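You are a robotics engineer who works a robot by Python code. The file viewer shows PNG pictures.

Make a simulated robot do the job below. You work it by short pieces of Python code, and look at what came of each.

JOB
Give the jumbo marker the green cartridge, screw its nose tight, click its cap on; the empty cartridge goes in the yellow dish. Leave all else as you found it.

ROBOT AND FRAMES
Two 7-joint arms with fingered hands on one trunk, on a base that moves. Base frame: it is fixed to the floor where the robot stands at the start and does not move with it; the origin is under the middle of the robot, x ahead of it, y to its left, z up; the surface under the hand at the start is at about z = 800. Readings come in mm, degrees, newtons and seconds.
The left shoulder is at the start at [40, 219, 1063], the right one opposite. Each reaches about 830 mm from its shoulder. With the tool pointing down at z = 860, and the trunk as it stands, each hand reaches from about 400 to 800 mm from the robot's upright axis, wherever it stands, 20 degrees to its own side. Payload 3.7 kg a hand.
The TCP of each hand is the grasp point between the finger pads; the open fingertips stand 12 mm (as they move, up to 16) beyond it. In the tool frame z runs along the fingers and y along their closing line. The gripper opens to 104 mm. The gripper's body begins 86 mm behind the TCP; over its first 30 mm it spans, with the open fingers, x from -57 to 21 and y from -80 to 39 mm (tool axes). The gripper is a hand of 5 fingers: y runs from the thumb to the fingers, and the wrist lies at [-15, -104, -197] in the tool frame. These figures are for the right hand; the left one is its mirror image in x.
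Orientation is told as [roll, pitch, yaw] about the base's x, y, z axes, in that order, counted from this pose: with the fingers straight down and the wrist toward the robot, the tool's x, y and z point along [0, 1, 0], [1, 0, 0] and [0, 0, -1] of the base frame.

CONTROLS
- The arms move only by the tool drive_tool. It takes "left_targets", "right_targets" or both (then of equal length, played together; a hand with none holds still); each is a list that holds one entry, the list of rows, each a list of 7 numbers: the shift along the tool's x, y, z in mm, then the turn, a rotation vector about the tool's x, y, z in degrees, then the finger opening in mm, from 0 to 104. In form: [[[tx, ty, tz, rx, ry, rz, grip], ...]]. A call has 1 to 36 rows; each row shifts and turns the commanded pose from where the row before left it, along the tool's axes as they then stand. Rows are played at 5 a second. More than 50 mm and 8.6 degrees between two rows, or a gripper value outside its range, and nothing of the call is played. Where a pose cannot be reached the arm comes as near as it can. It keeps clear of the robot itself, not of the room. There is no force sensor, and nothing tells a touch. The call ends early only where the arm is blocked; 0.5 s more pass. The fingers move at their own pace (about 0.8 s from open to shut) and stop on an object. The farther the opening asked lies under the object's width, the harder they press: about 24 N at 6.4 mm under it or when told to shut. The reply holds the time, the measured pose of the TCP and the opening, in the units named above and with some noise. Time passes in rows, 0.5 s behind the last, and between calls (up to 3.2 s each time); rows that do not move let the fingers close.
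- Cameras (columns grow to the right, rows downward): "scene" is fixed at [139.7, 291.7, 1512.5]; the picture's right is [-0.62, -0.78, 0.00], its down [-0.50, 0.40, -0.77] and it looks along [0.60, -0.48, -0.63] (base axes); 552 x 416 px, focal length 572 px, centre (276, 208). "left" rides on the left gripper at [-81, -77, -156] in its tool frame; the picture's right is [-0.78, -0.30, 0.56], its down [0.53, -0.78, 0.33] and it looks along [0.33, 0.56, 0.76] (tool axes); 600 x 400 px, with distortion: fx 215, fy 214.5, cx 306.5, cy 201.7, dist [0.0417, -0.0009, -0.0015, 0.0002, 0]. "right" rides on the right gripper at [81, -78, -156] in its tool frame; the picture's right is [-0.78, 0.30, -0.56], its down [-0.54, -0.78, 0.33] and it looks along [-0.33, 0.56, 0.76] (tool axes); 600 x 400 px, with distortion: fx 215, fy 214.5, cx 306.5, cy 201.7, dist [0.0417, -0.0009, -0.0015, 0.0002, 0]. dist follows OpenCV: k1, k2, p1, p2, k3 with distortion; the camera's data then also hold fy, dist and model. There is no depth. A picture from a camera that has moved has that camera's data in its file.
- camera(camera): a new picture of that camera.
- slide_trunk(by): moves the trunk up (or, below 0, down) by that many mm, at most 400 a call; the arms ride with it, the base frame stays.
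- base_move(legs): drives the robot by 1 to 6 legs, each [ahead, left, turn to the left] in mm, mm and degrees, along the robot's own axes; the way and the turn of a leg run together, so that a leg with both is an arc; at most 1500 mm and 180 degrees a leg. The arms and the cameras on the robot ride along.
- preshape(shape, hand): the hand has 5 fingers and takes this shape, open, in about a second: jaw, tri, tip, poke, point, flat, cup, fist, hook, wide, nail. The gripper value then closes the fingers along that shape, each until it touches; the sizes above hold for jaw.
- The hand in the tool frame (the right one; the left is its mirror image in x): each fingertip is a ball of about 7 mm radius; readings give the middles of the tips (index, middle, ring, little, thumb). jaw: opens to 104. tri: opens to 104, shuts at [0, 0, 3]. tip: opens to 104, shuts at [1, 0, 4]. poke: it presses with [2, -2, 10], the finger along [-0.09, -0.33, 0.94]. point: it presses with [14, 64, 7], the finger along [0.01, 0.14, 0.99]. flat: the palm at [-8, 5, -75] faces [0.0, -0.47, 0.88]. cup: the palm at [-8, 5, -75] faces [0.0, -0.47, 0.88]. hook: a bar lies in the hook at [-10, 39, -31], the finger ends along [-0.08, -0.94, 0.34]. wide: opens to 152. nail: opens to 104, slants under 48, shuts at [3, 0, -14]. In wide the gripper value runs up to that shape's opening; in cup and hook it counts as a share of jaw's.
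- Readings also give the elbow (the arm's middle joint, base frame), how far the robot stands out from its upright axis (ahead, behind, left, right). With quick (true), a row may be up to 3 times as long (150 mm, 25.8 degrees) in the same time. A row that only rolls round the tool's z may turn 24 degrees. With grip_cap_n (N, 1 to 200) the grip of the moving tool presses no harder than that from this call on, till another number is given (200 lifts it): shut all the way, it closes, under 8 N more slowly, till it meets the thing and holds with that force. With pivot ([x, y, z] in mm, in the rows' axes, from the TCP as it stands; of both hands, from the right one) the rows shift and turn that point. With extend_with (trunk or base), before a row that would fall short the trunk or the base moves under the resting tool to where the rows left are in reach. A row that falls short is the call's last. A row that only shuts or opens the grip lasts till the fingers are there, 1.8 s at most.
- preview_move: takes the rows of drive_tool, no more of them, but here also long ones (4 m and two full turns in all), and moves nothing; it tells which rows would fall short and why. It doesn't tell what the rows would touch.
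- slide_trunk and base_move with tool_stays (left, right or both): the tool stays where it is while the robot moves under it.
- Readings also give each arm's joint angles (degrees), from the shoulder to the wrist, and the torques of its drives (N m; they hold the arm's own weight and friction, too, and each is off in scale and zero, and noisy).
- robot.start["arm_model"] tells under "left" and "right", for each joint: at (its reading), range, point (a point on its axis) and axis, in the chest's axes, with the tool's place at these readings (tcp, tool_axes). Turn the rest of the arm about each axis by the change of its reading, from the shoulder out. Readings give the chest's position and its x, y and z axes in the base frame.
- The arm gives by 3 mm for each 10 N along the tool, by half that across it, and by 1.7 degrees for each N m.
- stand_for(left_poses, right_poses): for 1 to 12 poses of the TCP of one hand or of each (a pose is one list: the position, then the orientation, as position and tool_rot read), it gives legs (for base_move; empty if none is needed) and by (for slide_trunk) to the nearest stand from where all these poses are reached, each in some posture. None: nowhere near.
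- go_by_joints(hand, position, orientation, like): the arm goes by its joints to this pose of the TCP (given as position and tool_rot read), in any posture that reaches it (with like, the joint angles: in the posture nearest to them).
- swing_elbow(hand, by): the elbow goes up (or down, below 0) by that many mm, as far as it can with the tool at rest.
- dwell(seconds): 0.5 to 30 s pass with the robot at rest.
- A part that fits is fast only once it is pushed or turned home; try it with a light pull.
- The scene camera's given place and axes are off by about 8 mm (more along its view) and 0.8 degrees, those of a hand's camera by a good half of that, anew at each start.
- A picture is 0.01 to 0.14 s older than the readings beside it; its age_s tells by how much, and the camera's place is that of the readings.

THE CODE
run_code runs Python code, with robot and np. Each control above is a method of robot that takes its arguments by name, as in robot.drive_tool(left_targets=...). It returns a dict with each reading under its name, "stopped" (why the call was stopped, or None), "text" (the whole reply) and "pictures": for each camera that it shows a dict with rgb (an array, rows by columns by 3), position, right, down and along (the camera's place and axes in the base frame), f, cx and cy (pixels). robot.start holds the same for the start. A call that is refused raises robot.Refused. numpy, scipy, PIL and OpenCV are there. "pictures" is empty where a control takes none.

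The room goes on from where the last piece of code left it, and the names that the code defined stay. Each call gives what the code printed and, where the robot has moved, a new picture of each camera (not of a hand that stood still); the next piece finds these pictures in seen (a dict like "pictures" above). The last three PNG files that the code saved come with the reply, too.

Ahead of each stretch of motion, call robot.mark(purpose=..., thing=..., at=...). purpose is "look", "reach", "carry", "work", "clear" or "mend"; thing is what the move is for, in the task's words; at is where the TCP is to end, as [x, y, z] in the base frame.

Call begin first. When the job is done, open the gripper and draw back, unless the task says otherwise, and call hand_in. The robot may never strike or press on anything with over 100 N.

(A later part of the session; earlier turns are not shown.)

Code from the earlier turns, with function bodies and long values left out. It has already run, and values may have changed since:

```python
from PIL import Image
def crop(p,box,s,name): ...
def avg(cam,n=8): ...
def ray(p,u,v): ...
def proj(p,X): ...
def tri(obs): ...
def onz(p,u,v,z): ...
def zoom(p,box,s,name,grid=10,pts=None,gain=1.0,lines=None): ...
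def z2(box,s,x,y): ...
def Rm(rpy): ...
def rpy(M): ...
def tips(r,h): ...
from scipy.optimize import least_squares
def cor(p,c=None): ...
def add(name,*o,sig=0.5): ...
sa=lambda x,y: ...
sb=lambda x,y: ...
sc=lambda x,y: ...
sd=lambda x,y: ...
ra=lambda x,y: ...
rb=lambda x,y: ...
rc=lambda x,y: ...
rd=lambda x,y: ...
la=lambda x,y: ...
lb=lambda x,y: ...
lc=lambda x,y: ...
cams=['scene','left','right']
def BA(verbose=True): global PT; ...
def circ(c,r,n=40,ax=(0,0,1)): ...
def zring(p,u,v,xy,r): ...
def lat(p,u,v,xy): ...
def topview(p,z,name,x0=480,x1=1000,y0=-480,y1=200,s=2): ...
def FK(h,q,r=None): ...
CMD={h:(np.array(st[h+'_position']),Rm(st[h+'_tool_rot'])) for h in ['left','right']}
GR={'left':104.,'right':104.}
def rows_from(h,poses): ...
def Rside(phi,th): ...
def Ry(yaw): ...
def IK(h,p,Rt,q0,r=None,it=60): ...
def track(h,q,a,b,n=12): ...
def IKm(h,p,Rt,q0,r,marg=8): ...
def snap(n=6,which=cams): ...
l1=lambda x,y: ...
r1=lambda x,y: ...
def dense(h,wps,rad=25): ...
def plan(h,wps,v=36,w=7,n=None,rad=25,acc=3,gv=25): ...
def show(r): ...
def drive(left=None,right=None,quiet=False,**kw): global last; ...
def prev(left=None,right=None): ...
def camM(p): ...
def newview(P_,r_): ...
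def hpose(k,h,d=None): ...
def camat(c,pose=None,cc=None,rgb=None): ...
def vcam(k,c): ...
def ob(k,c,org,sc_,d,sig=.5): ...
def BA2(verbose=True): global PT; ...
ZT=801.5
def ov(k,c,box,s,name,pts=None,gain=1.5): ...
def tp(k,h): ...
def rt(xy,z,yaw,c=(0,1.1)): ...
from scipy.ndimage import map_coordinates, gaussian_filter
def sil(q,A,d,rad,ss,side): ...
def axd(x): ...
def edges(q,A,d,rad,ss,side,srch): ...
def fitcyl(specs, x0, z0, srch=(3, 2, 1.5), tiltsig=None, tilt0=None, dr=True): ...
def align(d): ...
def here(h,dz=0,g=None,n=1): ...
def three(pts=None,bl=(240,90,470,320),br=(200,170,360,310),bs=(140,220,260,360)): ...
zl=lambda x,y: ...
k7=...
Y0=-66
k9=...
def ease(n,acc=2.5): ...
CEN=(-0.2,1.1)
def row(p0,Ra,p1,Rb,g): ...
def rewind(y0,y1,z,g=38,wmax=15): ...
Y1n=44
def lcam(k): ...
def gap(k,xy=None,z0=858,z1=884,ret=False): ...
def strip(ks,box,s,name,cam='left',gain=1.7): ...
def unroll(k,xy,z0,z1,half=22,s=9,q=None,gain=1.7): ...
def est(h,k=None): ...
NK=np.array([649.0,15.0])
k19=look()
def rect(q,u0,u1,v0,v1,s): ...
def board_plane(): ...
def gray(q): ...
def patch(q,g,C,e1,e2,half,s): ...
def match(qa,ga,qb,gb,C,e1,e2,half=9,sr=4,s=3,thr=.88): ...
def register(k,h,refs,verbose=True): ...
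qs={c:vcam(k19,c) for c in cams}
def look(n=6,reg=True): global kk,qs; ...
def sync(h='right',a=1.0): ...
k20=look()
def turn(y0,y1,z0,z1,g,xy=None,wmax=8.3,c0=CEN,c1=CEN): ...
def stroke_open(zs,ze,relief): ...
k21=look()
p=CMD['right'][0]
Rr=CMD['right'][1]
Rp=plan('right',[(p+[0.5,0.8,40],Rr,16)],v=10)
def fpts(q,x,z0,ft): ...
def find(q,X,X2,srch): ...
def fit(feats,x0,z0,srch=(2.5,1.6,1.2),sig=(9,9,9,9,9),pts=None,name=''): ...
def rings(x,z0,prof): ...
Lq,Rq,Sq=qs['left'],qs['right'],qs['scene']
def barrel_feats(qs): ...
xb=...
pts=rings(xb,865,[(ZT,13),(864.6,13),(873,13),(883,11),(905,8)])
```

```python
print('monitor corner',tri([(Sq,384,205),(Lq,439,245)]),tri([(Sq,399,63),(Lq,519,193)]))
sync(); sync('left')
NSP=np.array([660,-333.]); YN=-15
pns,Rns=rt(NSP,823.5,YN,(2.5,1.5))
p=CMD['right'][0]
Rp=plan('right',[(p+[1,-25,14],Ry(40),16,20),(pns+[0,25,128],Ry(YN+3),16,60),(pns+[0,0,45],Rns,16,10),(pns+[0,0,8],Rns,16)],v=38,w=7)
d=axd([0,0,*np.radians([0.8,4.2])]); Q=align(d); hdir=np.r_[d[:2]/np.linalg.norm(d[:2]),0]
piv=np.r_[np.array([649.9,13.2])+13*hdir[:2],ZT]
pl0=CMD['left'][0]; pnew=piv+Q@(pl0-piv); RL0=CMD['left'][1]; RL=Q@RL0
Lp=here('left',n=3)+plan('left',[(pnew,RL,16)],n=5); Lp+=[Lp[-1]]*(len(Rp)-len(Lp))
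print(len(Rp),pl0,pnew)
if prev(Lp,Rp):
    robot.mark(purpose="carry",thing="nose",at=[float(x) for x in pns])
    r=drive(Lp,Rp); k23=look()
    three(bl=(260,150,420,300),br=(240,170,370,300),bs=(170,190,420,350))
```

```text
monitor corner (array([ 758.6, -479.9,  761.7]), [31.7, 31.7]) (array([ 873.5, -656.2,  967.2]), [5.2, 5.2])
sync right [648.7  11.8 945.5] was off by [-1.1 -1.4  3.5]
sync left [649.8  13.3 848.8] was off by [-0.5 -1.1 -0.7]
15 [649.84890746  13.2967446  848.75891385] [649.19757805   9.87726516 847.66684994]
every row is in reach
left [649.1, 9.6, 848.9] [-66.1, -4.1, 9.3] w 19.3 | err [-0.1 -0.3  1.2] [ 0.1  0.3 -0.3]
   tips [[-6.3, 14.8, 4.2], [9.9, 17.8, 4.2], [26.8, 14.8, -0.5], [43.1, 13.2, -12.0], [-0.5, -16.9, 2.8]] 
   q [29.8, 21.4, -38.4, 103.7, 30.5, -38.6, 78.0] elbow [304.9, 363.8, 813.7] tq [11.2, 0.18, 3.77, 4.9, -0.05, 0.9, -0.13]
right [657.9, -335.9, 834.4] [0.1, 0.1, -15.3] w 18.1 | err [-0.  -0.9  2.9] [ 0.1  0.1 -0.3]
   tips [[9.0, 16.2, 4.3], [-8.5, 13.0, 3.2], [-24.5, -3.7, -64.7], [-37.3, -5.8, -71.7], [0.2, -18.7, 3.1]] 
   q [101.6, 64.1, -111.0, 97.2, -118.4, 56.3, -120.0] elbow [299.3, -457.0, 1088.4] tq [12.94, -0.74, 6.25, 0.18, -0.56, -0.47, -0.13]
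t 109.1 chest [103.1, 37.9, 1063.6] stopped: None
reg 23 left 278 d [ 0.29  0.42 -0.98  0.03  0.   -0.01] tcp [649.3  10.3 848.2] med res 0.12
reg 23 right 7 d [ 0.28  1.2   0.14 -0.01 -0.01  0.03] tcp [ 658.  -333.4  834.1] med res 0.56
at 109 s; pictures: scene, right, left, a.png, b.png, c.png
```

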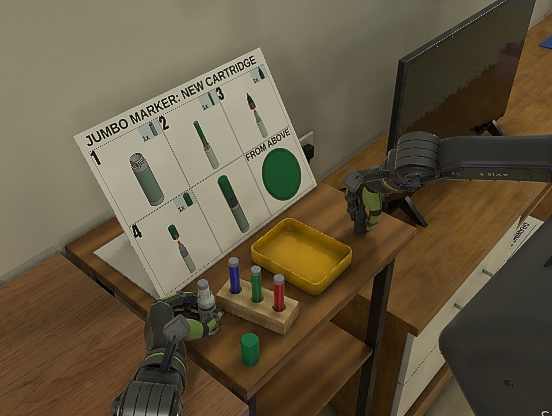

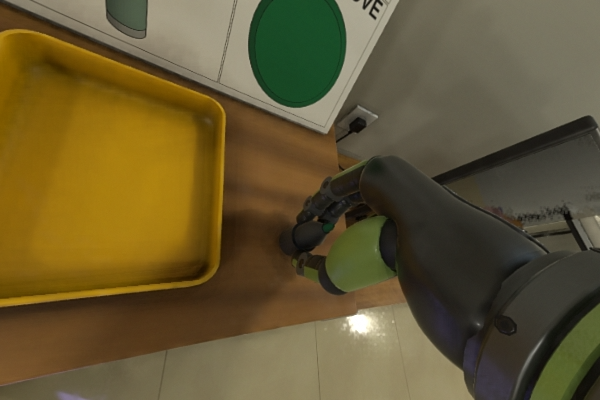

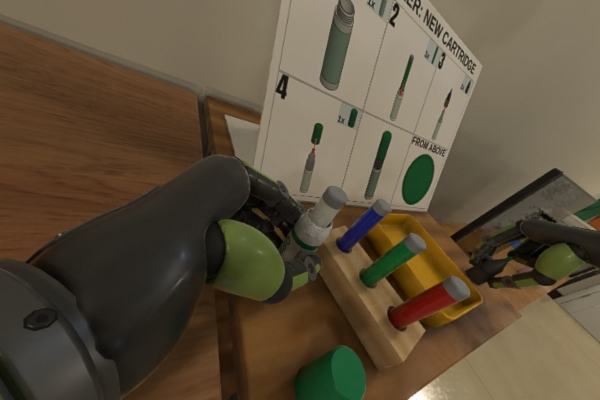

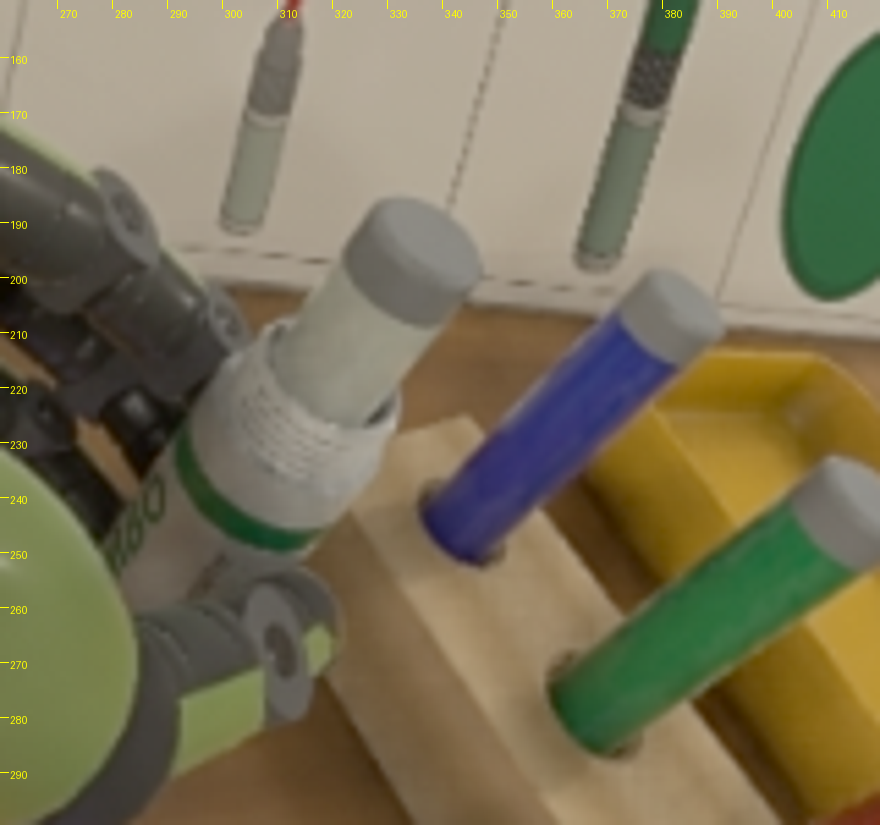

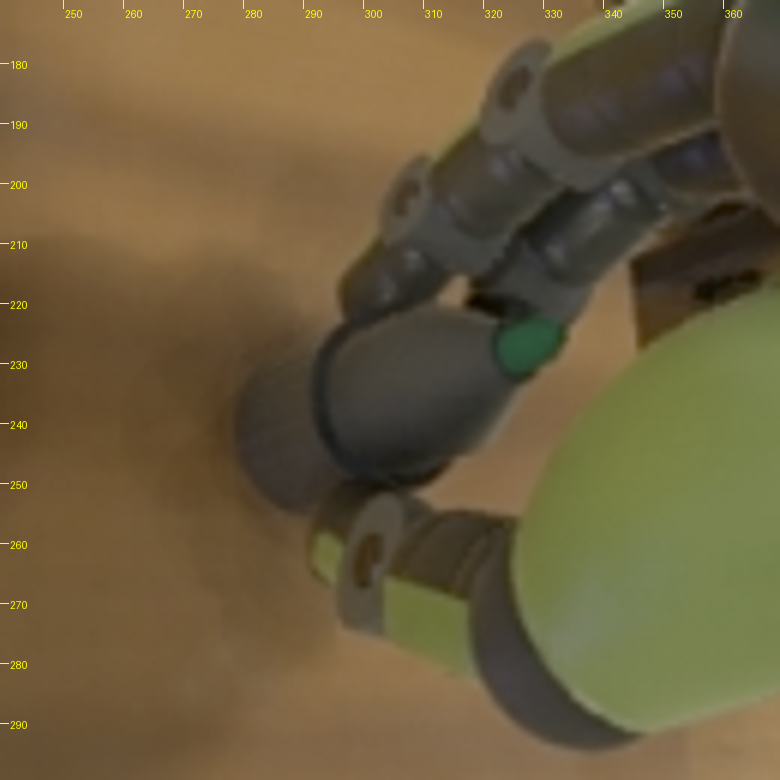

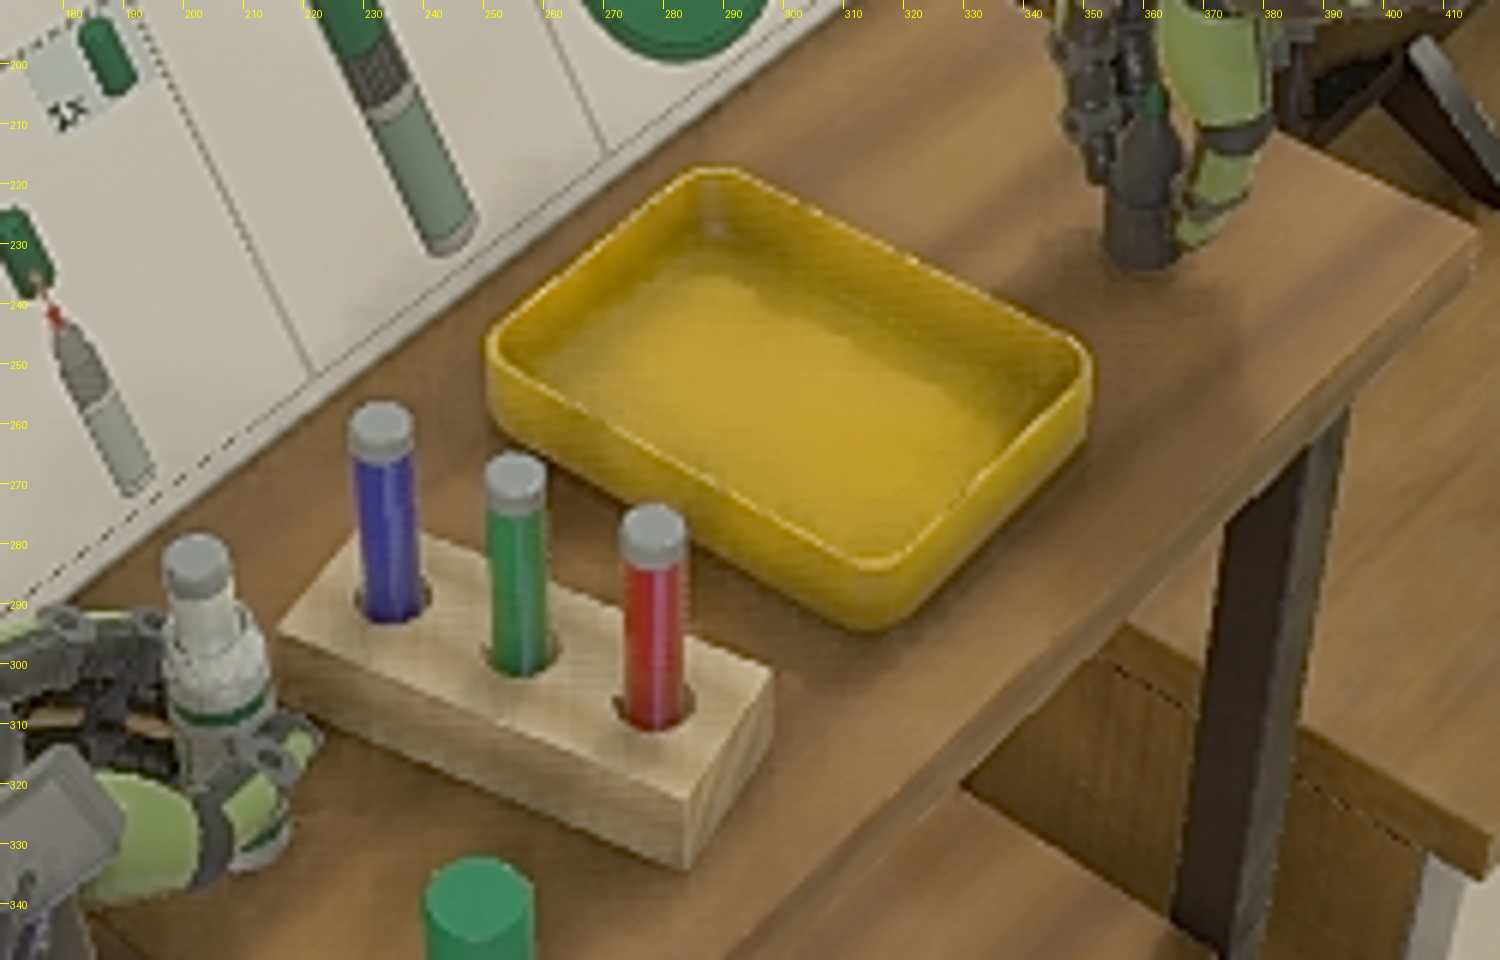

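```python
Lq,Rq,Sq=qs['left'],qs['right'],qs['scene']
t=tri([(Rq,*z2((240,170),6,555,335)),(Sq,*z2((170,190),6,1153,88))]); print('nib',t)
print('nose bottom',zring(Sq,*z2((170,190),6,1140,269),np.array([660.5,-331]),13))
print('table corner',tri([(Rq,222,106),(Sq,*z2((170,190),6,718,168))]), 'board BR',tri([(Rq,326.5,133.5),(Sq,316,186.5)]))
print('old cart top',tri([(Lq,*z2((260,150),5.5,425,245)),(Sq,*z2((170,190),6,197,560))]))
p=CMD['right'][0]; Rr=CMD['right'][1]; pns=p-[0,0,12.3]; Rns=Rr
robot.mark(purpose="carry",thing="nose",at=[float(x) for x in pns])
r=drive(right=[(pns+[0,0,z],Rr,16.) for z in (8,4,1.5,0)]+[(pns,Rr,27.),(pns,Rr,38.)]); k24=look()
three(bl=(430,220,560,320),br=(240,170,370,300),bs=(320,180,420,260))
```

```text
nib (array([ 658.8, -328. ,  873.4]), [0.2, 0.2])
nose bottom 809.5
table corner (array([ 753.3, -237.1,  829.9]), [0.7, 0.7]) board BR (array([ 820.5, -366.9,  803.2]), [2.1, 2.1])
old cart top (array([649. ,  15.1, 906.3]), [0.2, 0.2])
left [649.1, 9.5, 848.8] [-66.1, -4.1, 9.3] w 19.3 | err [-0.1 -0.4  1.1] [ 0.1  0.3 -0.3]
   tips [[-6.3, 14.8, 4.2], [9.9, 17.8, 4.2], [26.8, 14.8, -0.5], [43.1, 13.2, -12.0], [-0.5, -16.9, 2.8]] 
   q [29.8, 21.4, -38.4, 103.7, 30.5, -38.6, 78.0] elbow [304.9, 363.8, 813.7] tq [11.72, 0.22, 4.32, 5.55, -0.01, 0.89, -0.17]
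right [657.5, -335.9, 821.7] [0.1, 0.1, -15.3] w 37.6 | err [-0.4 -0.9  2.5] [ 0.1  0.1 -0.3]
   tips [[8.2, 26.8, 4.4], [-8.5, 25.7, 4.0], [-25.2, -5.8, -56.5], [-37.4, -8.3, -64.6], [0.3, -27.0, 2.9]] 
   q [99.9, 63.8, -111.3, 97.1, -120.0, 55.0, -118.5] elbow [298.0, -455.8, 1081.8] tq [13.02, -0.27, 6.17, -0.28, -0.6, -0.4, -0.13]
t 111.4 chest [103.1, 37.9, 1063.6] stopped: None
reg 24 left 275 d [ 0.23  0.37 -0.97  0.03  0.   -0.02] tcp [649.2  10.3 848.2] med res 0.11
reg 24 right 6 d [ 0.1   1.35 -0.1  -0.02  0.    0.03] tcp [ 657.4 -332.2  820.9] med res 0.71
at 111 s; pictures: scene, right, a.png, b.png, c.png
```

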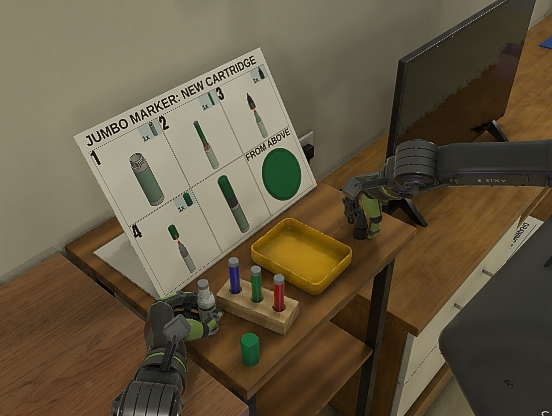

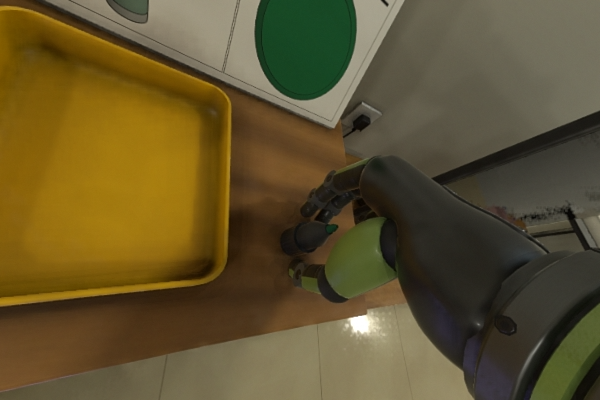

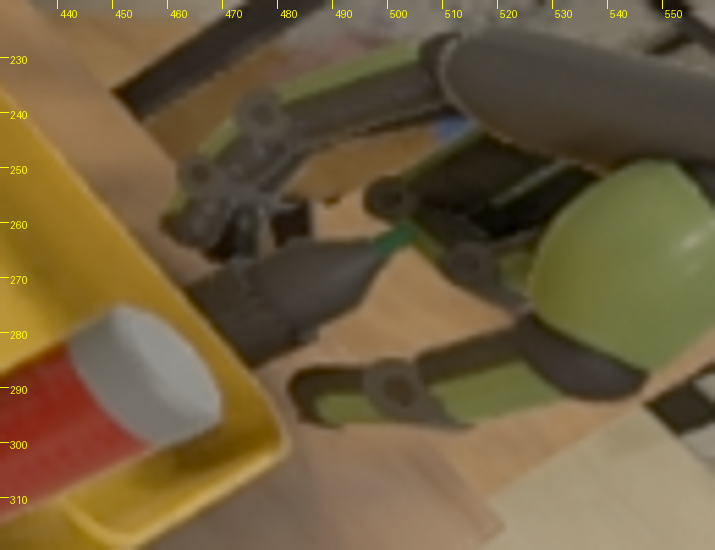

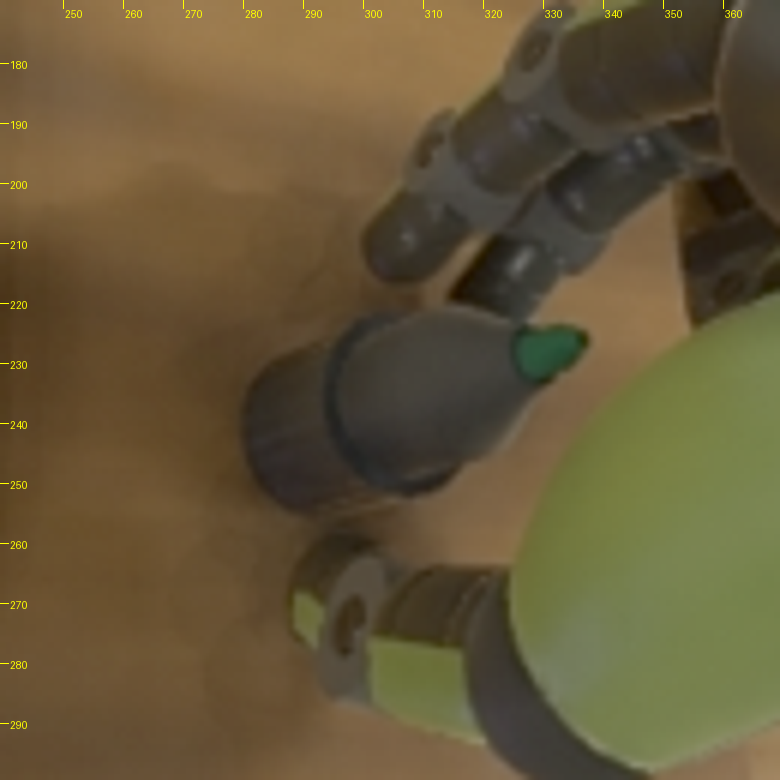

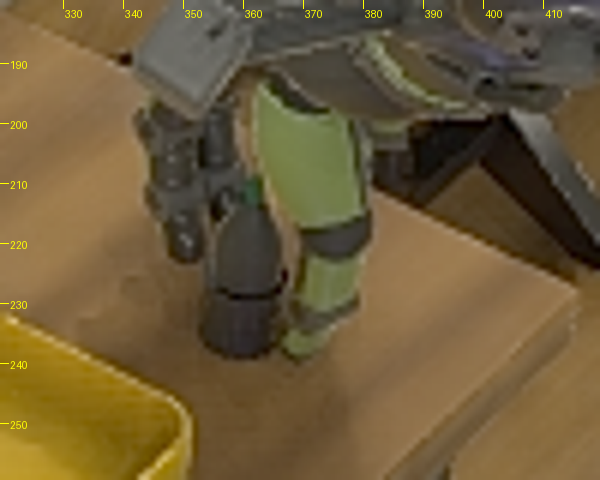

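```python
Lq,Rq,Sq=qs['left'],qs['right'],qs['scene']
t=tri([(Rq,*z2((240,170),6,586,340)),(Sq,*z2((320,180),6,253,180)),(Lq,*z2((430,220),5.5,415,228))]); print('nib',t)
def nose_feats(q,sides=(-1,1)):
    return [(q,('ring',13,873.5,-70,70)),(q,('sil',13,875,888,-1)),(q,('sil',13,875,888,1)),(q,('sil',10.4,902,909,-1)),(q,('sil',10.4,902,909,1))]
xn=fit(nose_feats(Rq)+nose_feats(Sq),[*t[0][:2],0,0,-73],885,sig=(9,9,.2,.2,3),name='nose on table')
ph,Rh=hpose(kk,'right'); print('nose in tool',Rh.T@(np.r_[xn[:2],ph[2]]-ph))
NOSE_TOOL=Rh.T@(np.r_[xn[:2],ph[2]]-ph); NOSE_HAND=(est('right'),Rh,pns.copy())
LREF=[(k23,'left'),(k9,'left')]
xb=fit(barrel_feats(qs),[649.5,14,0,0],865,sig=(9,9,9,9,.5),name='barrel')
CMD['right']=(CMD['right'][0]+[-.3,0,2.0],CMD['right'][1])
CT=np.array([649.0,14.9]); YC=20; CC=(0,1.6)
pg,Rg=rt(CT,900.5,YC,CC); p=CMD['right'][0]
Rp=plan('right',[(p+[0,0,62],Rns,38,15),(p+[0,40,122],Ry(-10),36,50),(pg+[0,-30,52],Ry(18),34,30),(pg+[0,0,30],Rg,34,8),(pg,Rg,32)],v=40)
print(len(Rp))
if prev(right=Rp):
    robot.mark(purpose="reach",thing="empty cartridge",at=[float(x) for x in pg])
    r=drive(right=Rp); k25=look()
    three(np.vstack([circ([*CT,906.3],8),tp(kk,'right')]),bl=(260,130,420,280),br=(250,180,360,290),bs=(160,240,250,340))
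```

```text
nib (array([ 656.4, -326.8,  864.7]), [0.9, 1.3, 0.5])
nose on table at z 885 [ 657.41 -328.61] tilt [-0.01  0.  ] dz -73.45 
     [('r', 'r', 873.5, 0.05), ('r', 's', 875, 0.18), ('r', 's', 875, -0.5), ('r', 's', 902, 0.59), ('r', 's', 902, -0.59), ('s', 'r', 873.5, -0.05), ('s', 's', 875, -0.29), ('s', 's', 875, 0.41), ('s', 's', 902, 1.0), ('s', 's', 902, -0.24)]
nose in tool [ 3.42811252 -0.93716439  0.00232952]
barrel at z 865 [648.25  13.86] tilt [-0.97  1.18] dz 0.08 
     [('l', 'r', 864.6, 0.2), ('l', 'r', 860.3, -0.74), ('l', 's', 858, -0.11), ('l', 's', 866, -0.07), ('s', 'r', 801.5, 0.04), ('s', 's', 858, -0.08), ('s', 's', 850, 0.25), ('s', 'r', 864.6, 0.27), ('s', 'r', 860.3, -0.06)]
15
every row is in reach
left [649.2, 12.5, 847.9] [-66.1, -4.1, 9.3] w 19.4 | err [0.  2.6 0.2] [ 0.1  0.3 -0.3]
   tips [[-6.3, 14.8, 4.2], [11.0, 18.0, 3.2], [28.1, 14.4, 0.5], [43.1, 13.2, -12.0], [-0.5, -16.9, 2.8]] 
   q [29.8, 21.3, -38.4, 103.8, 30.4, -38.7, 78.1] elbow [304.9, 363.8, 813.7] tq [11.06, -1.03, 3.5, 5.21, -0.06, 0.86, -0.14]
right [650.5, 13.5, 899.4] [0.0, 0.2, 19.7] w 31.9 | err [ 3.  -0.9 -1.1] [-0.1  0.2 -0.3]
   tips [[8.5, 23.3, 4.8], [-9.1, 22.8, 4.4], [-24.6, -7.1, -54.5], [-37.0, -8.6, -62.1], [0.2, -24.0, 2.9]] 
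   q [105.0, 25.2, -103.8, 95.6, -108.5, 59.2, -120.9] elbow [427.1, -297.9, 1137.4] tq [17.02, 1.64, 6.37, -1.42, -0.52, -0.41, -0.17]
t 115.6 chest [104.0, 39.8, 1064.1] stopped: None
reg 25 left 71 d [ 0.5  -0.41 -0.43 -0.01  0.02  0.  ] tcp [649.4  11.2 848.3] med res 0.22
reg 25 right 135 d [-0.3   0.35 -0.16 -0.15  0.02  0.02] tcp [650.4  15.3 899.3] med res 0.31
at 116 s; pictures: scene, right, a.png, b.png, c.png
```

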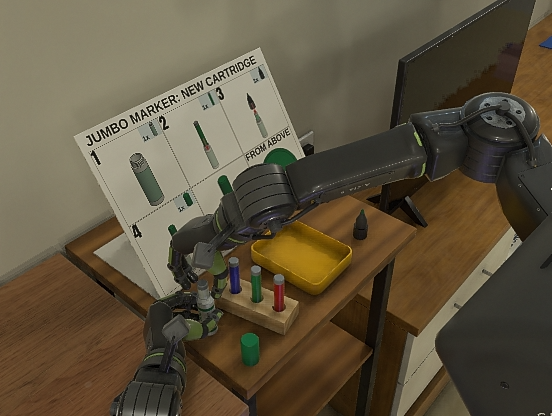

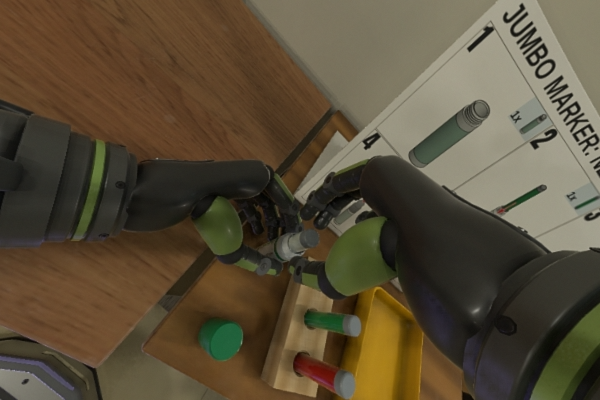

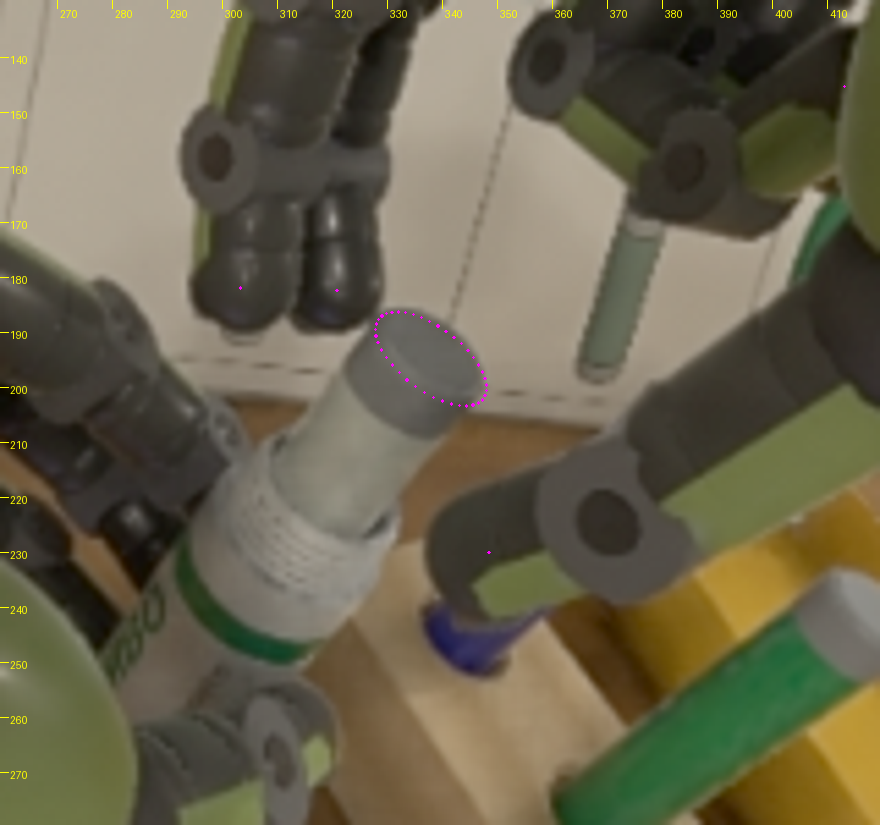

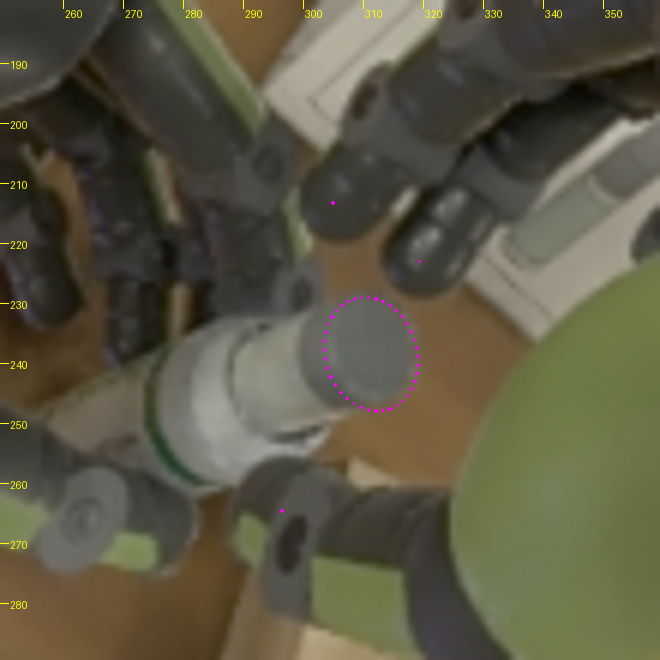

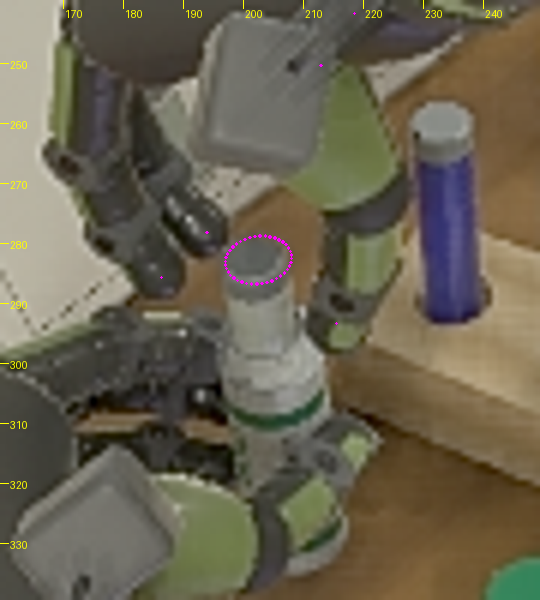

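```python
sync()
CT=np.array([648.7,15.4]); pg,Rg=rt(CT,900,YC,CC)
Rp=[(pg,Rg,26.),(pg,Rg,20.),(pg,Rg,6.)]
sv=CMD['right'],GR['right']; CMD['right']=(pg,Rg); GR['right']=6.
Rp+=plan('right',[(pg+[0,0,92],Rg,6)],v=14,acc=4); CMD['right'],GR['right']=sv
robot.mark(purpose="carry",thing="empty cartridge",at=[float(x) for x in Rp[-1][0]])
r=drive(right=Rp); k26=look()
three(bl=(260,0,520,270),br=(220,180,360,290),bs=(160,190,250,340))
```

```text
sync right [650.4  15.3 899.3] was off by [ 2.9  1.  -1.2]
left [649.2, 12.5, 847.8] [-66.1, -4.1, 9.3] w 19.7 | err [0.  2.6 0.1] [ 0.1  0.3 -0.3]
   tips [[-6.1, 14.6, 3.4], [10.9, 16.0, 4.0], [27.5, 12.6, 0.0], [43.1, 13.2, -12.0], [-0.1, -17.5, 2.7]] 
   q [29.8, 21.3, -38.4, 103.8, 30.4, -38.7, 78.1] elbow [304.3, 361.6, 810.2] tq [11.24, -0.39, 4.12, 4.97, 0.0, 1.01, -0.2]
right [646.2, 13.4, 992.7] [0.0, 0.2, 19.7] w 11.5 | err [-1.  -1.5  0.7] [-0.1  0.2 -0.3]
   tips [[9.0, 11.2, 3.8], [-8.8, 8.6, 2.6], [-25.2, -4.2, -65.0], [-38.0, -5.7, -70.8], [-0.4, -11.1, 1.9]] 
   q [112.8, 25.2, -97.6, 92.5, -97.7, 66.9, -128.0] elbow [417.9, -294.9, 1176.5] tq [16.31, 1.09, 5.84, -1.5, -0.62, -0.55, -0.13]
t 119.5 chest [103.9, 39.8, 1064.1] stopped: None
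reg 26 left 179 d [ 0.43 -0.42 -0.53 -0.05  0.01  0.02] tcp [649.3  11.2 848.2] med res 0.15
reg 26 right 240 d [-0.19  0.02 -0.99 -0.07  0.04 -0.02] tcp [645.6  14.3 991.4] med res 0.28
at 119 s; pictures: scene, right, a.png, b.png, c.png
```

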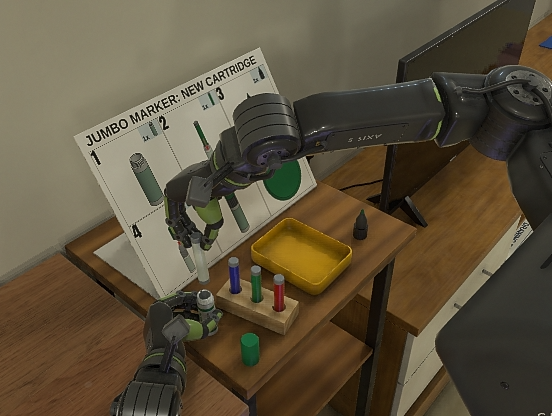

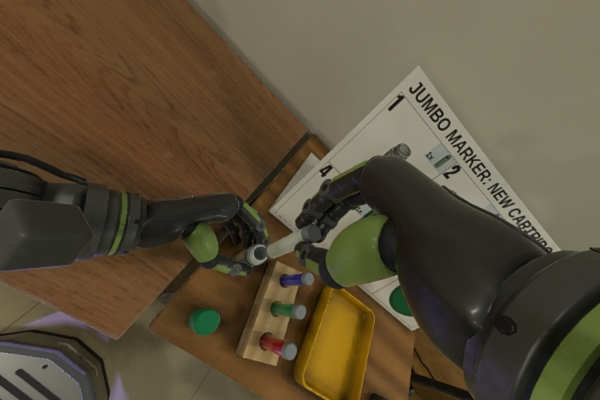

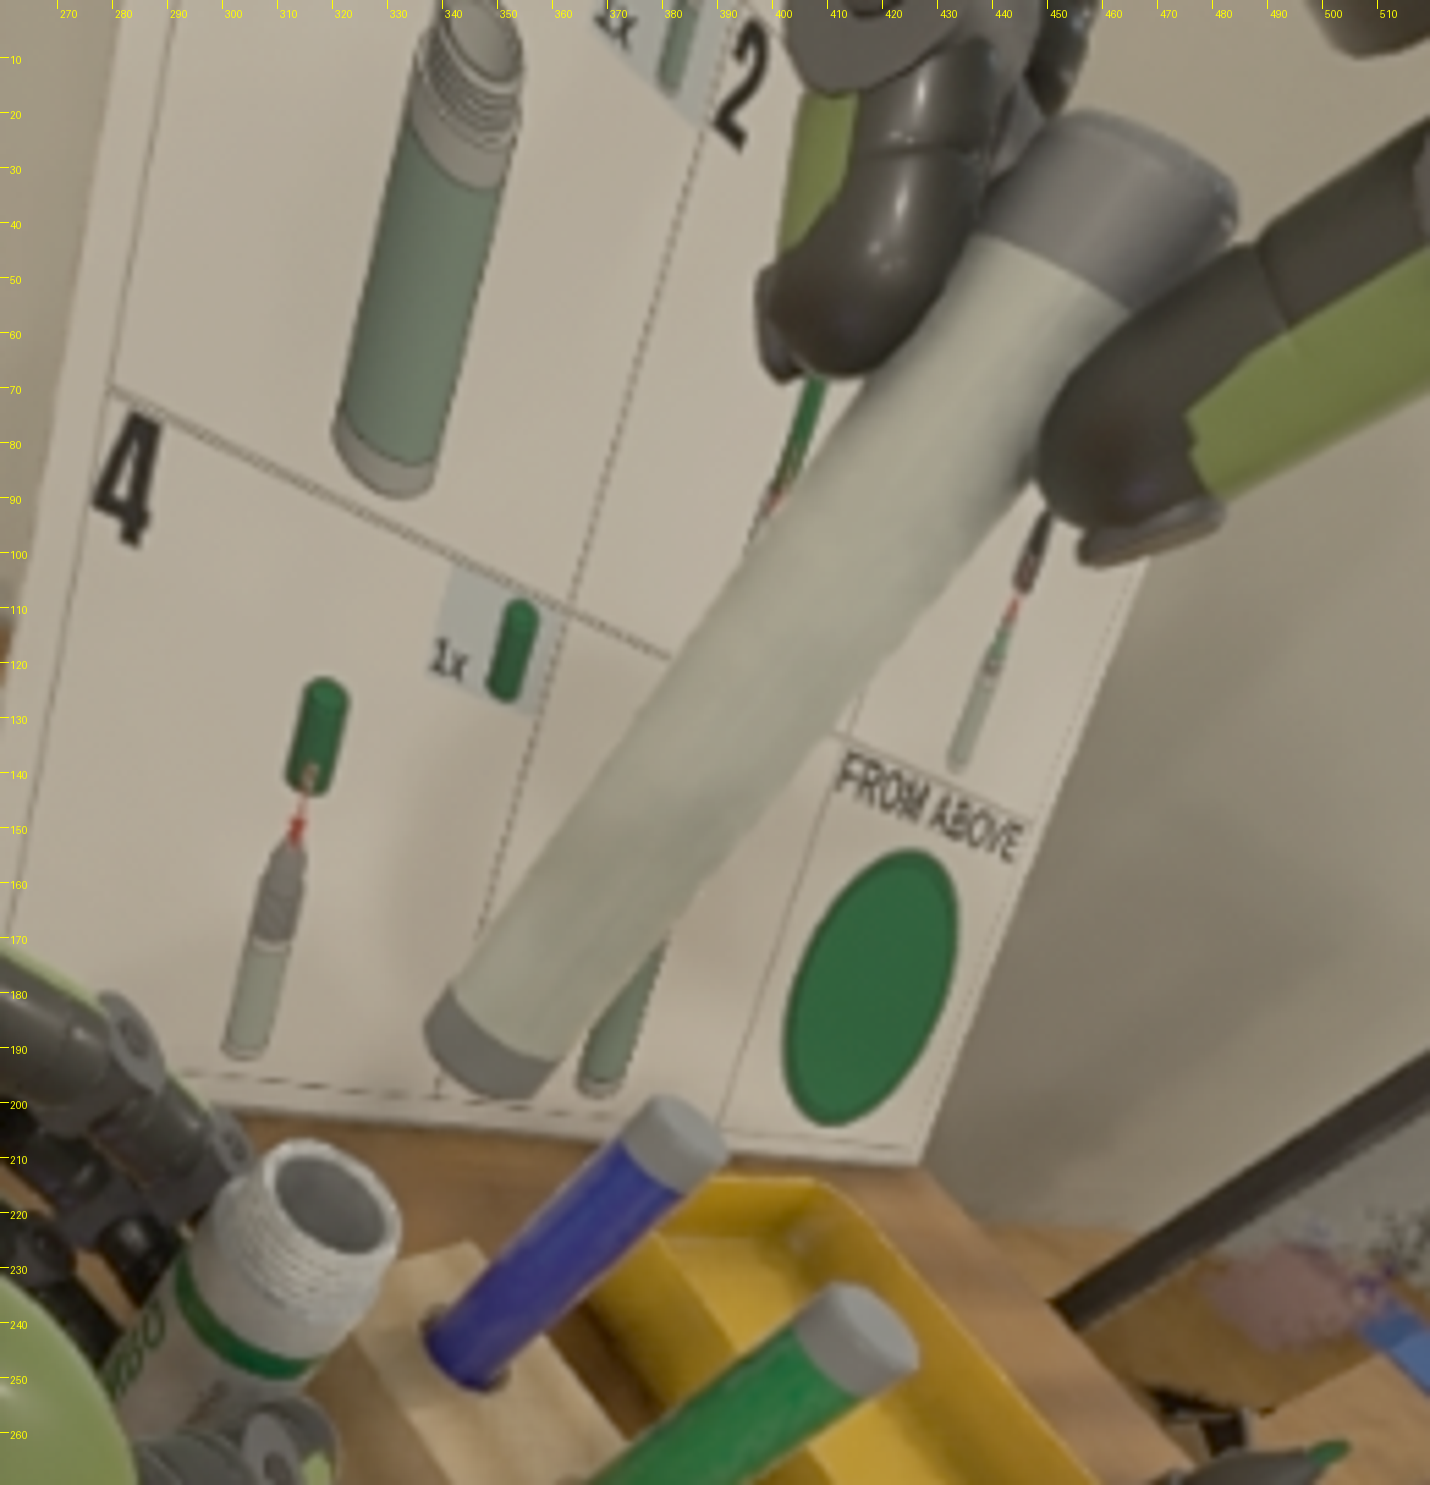

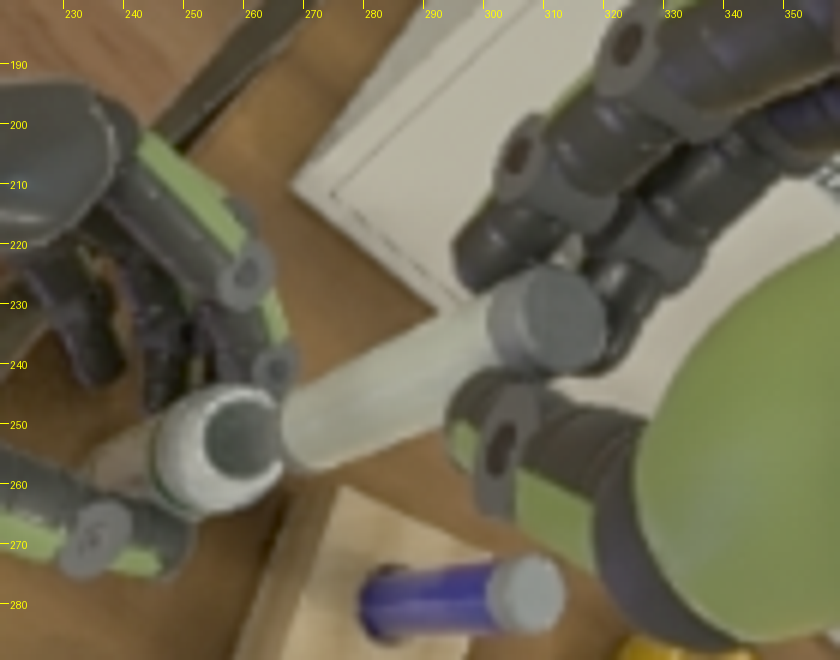

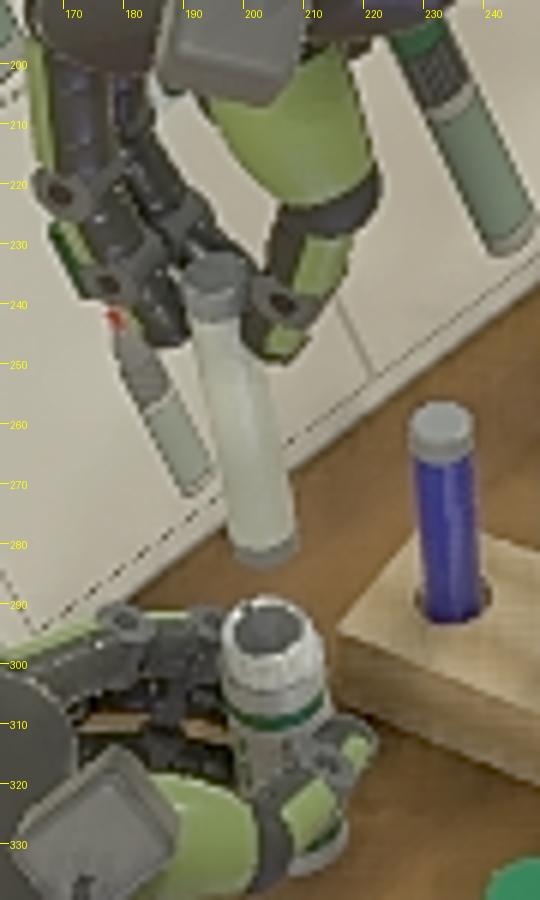

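```python
Lq,Rq,Sq=qs['left'],qs['right'],qs['scene']
tm=tri([(Lq,*z2((260,0),5.5,330,1204)),(Rq,*z2((220,180),6,243,437)),(Sq,*z2((160,190),6,270,628))]); print('mouth',tm)
tt=tri([(Rq,*z2((220,180),6,562,316)),(Sq,*z2((160,190),6,213,275))]); print('top',tt)
def cart_feats(qs,zt,Ln=86):
    Lq,Rq,Sq=qs['left'],qs['right'],qs['scene']; F=[]
    for q in (Lq,Rq,Sq):
        F+=[(q,('sil',8,zt-Ln+7,zt-32,sd)) for sd in (-1,1)]
    return F
xc=fit(cart_feats(qs,998)+[(Lq,('ring',8,998-8,-50,50)),(Rq,('ring',8,998,110,250))],[647.5,15,0,-.01,0],930,sig=(9,9,9,9,2),name='old cart')
print('bottom z',[zring(q,*uv,xc[:2]+xc[2:4]*(912-930),8) for q,uv in [(Lq,z2((260,0),5.5,462,1080)),(Sq,z2((160,190),6,266,567))]])
xm=fit([(q,('ring',8.7,883.5,0,355)) for q in (Lq,Sq)]+[(Rq,('ring',8.7,883.5,-110,110))]+barrel_feats(qs),[*tm[0][:2],0,0,0],883.5,sig=(9,9,9,9,1),name='mouth')
pts=np.vstack([rings(xm,883.5,[(883.5,8.7),(883.5,11),(864.6,13)]),rings(xc,930,[(998,8),(912,8)])])
ov(kk,'left',(280,160,380,260),10,'a.png',pts); ov(kk,'right',(230,210,330,280),10,'b.png',pts)
ph,Rh=hpose(kk,'right'); print('tool: top',Rh.T@(np.r_[xc[:2]+xc[2:4]*68,998]-ph),'bottom',Rh.T@(np.r_[xc[:2]-xc[2:4]*18,912]-ph))
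R1=vcam(1,'right')
DC=[tri([(R1,*z2((120,60),5.5,*a)),(Sq,*z2((170,190),6,*b))]) for a,b in [((805,818),(490,347)),((1056,907),(718,168)),((690,1268),(872,567))]]; print(DC)
```

```text
mouth (array([648.6,  14.9, 881.5]), [0.4, 0.6, 0.7])
top (array([ 647.7,   17.5, 1001.5]), [0.4, 0.4])
old cart at z 930 [645.76  14.22] tilt [1.83 2.07] dz 2.17 
     [('l', 's', 919, -0.43), ('l', 's', 919, 0.23), ('r', 's', 919, -0.0), ('r', 's', 919, 0.01), ('s', 's', 919, 0.31), ('s', 's', 919, 0.43), ('l', 'r', 990, -0.14), ('r', 'r', 998, -0.04)]
bottom z [np.float64(913.1), np.float64(914.5)]
mouth at z 883.5 [648.14  15.19] tilt [-1.28  1.87] dz -1.11 
     [('l', 'r', 883.5, -0.41), ('s', 'r', 883.5, 0.23), ('r', 'r', 883.5, 0.24), ('l', 'r', 864.6, 0.62), ('l', 'r', 860.3, -0.45), ('l', 's', 858, -0.22), ('l', 's', 866, -0.15), ('s', 'r', 801.5, -0.02), ('s', 's', 858, 0.41), ('s', 's', 850, 0.24), ('s', 'r', 864.6, 0.5), ('s', 'r', 860.3, -0.09)]
tool: top [ 1.43193366  2.94197905 -6.59998514] bottom [-0.47590667 -0.28893408 79.41801025]
[(array([ 730.1, -131.6,  832. ]), [0.1, 0.1]), (array([ 753.7, -234.3,  830.2]), [2.8, 2.8]), (array([ 594.1, -160.1,  832. ]), [0.8, 0.8])]
at 119 s; pictures: a.png, b.png
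```

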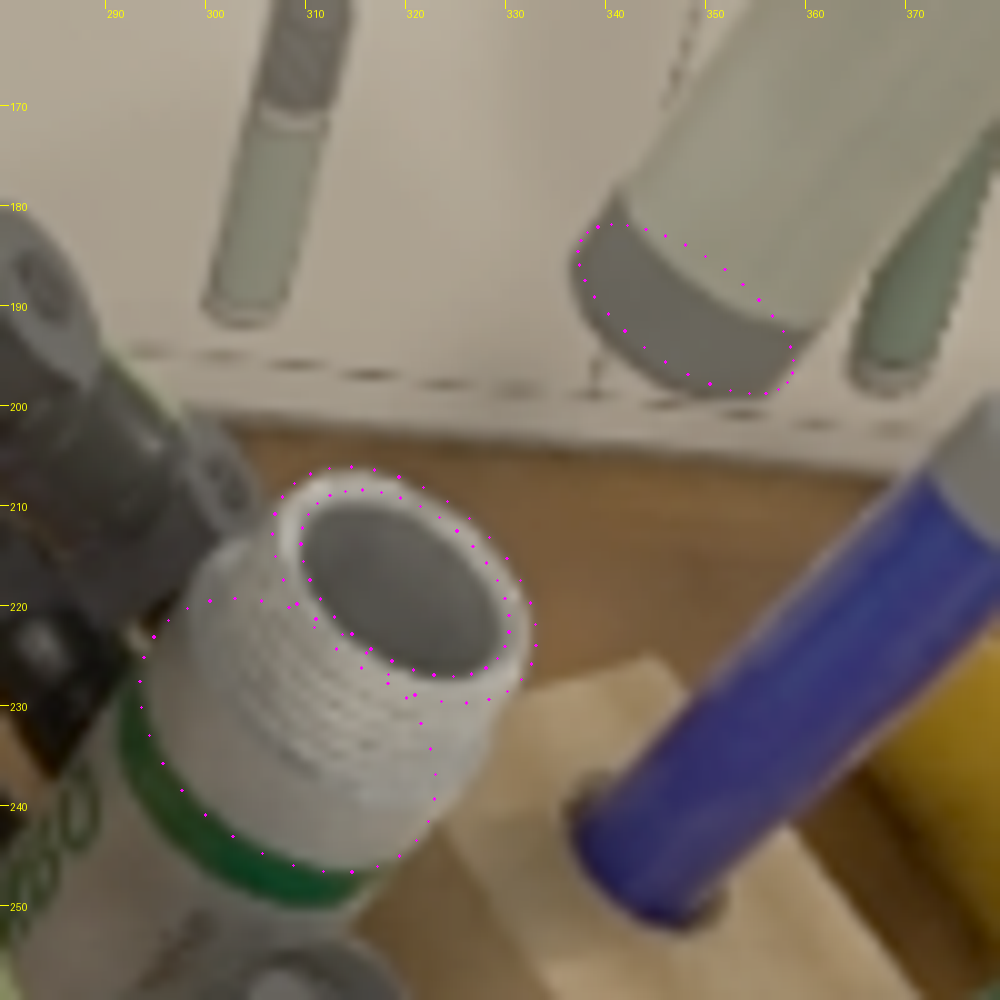

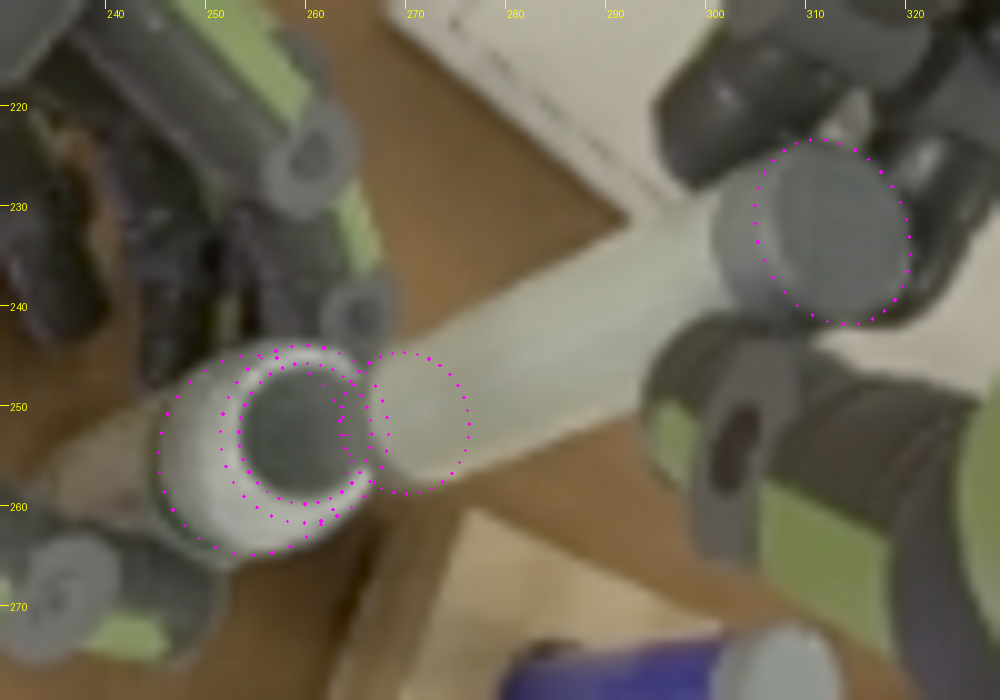

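```python
MOUTH=np.array([648.4,15.0,882.])
sync()
Rd=Rm([0,-48,11]); pd=np.array([716,-191,812.])-78*Rd[:,2]; p=CMD['right'][0]
Rp=plan('right',[(np.array([645,-120,992.]),Rm([0,-20,15]),6,60),(pd+[-6,0,55],Rd,6,20),(pd,Rd,6)],v=34,w=6)
print(len(Rp),pd)
if prev(right=Rp):
    robot.mark(purpose="carry",thing="empty cartridge",at=[float(x) for x in pd])
    r=drive(right=Rp); k27=look()
    three(bl=(360,180,600,340),br=(180,150,400,330),bs=(230,190,400,330))
```

```text
sync right [645.6  14.3 991.4] was off by [-1.6 -0.5 -0.6]
13 [ 659.09968937 -202.06029997  864.1921873 ]
every row is in reach
left [649.3, 12.4, 847.8] [-66.1, -4.1, 9.3] w 18.9 | err [0.1 2.5 0.1] [ 0.1  0.3 -0.3]
   tips [[-6.1, 14.6, 3.4], [10.9, 16.7, 3.1], [27.5, 12.6, 0.0], [43.1, 13.2, -12.0], [0.4, -18.1, 3.1]] 
   q [30.1, 21.5, -38.5, 103.7, 30.6, -38.7, 78.1] elbow [306.5, 362.4, 810.8] tq [11.31, -0.28, 3.91, 4.79, -0.04, 0.86, -0.18]
right [659.3, -202.3, 866.6] [0.1, -47.5, 10.7] w 9.5 | err [ 0.2 -0.2  2.4] [-0.   0.5 -0.2]
   tips [[10.5, 12.2, 3.0], [-9.1, 6.7, 2.5], [-25.2, -4.2, -65.0], [-38.0, -5.7, -70.8], [-0.2, -9.7, 1.9]] 
   q [7.8, 33.3, -6.9, 119.0, -164.0, 35.2, -159.7] elbow [201.5, -349.9, 800.3] tq [9.2, 5.75, 2.91, 6.15, -0.34, -1.2, -0.14]
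t 124.6 chest [102.9, 38.7, 1062.5] stopped: None
reg 27 left 261 d [ 0.25 -0.38 -0.3  -0.04  0.04  0.03] tcp [649.3  11.2 848.3] med res 0.12
reg 27 right 326 d [-0.02 -0.28  0.2  -0.1  -0.14  0.03] tcp [ 658.8 -200.9  866.5] med res 0.26
at 125 s; pictures: scene, right, a.png, b.png, c.png
```

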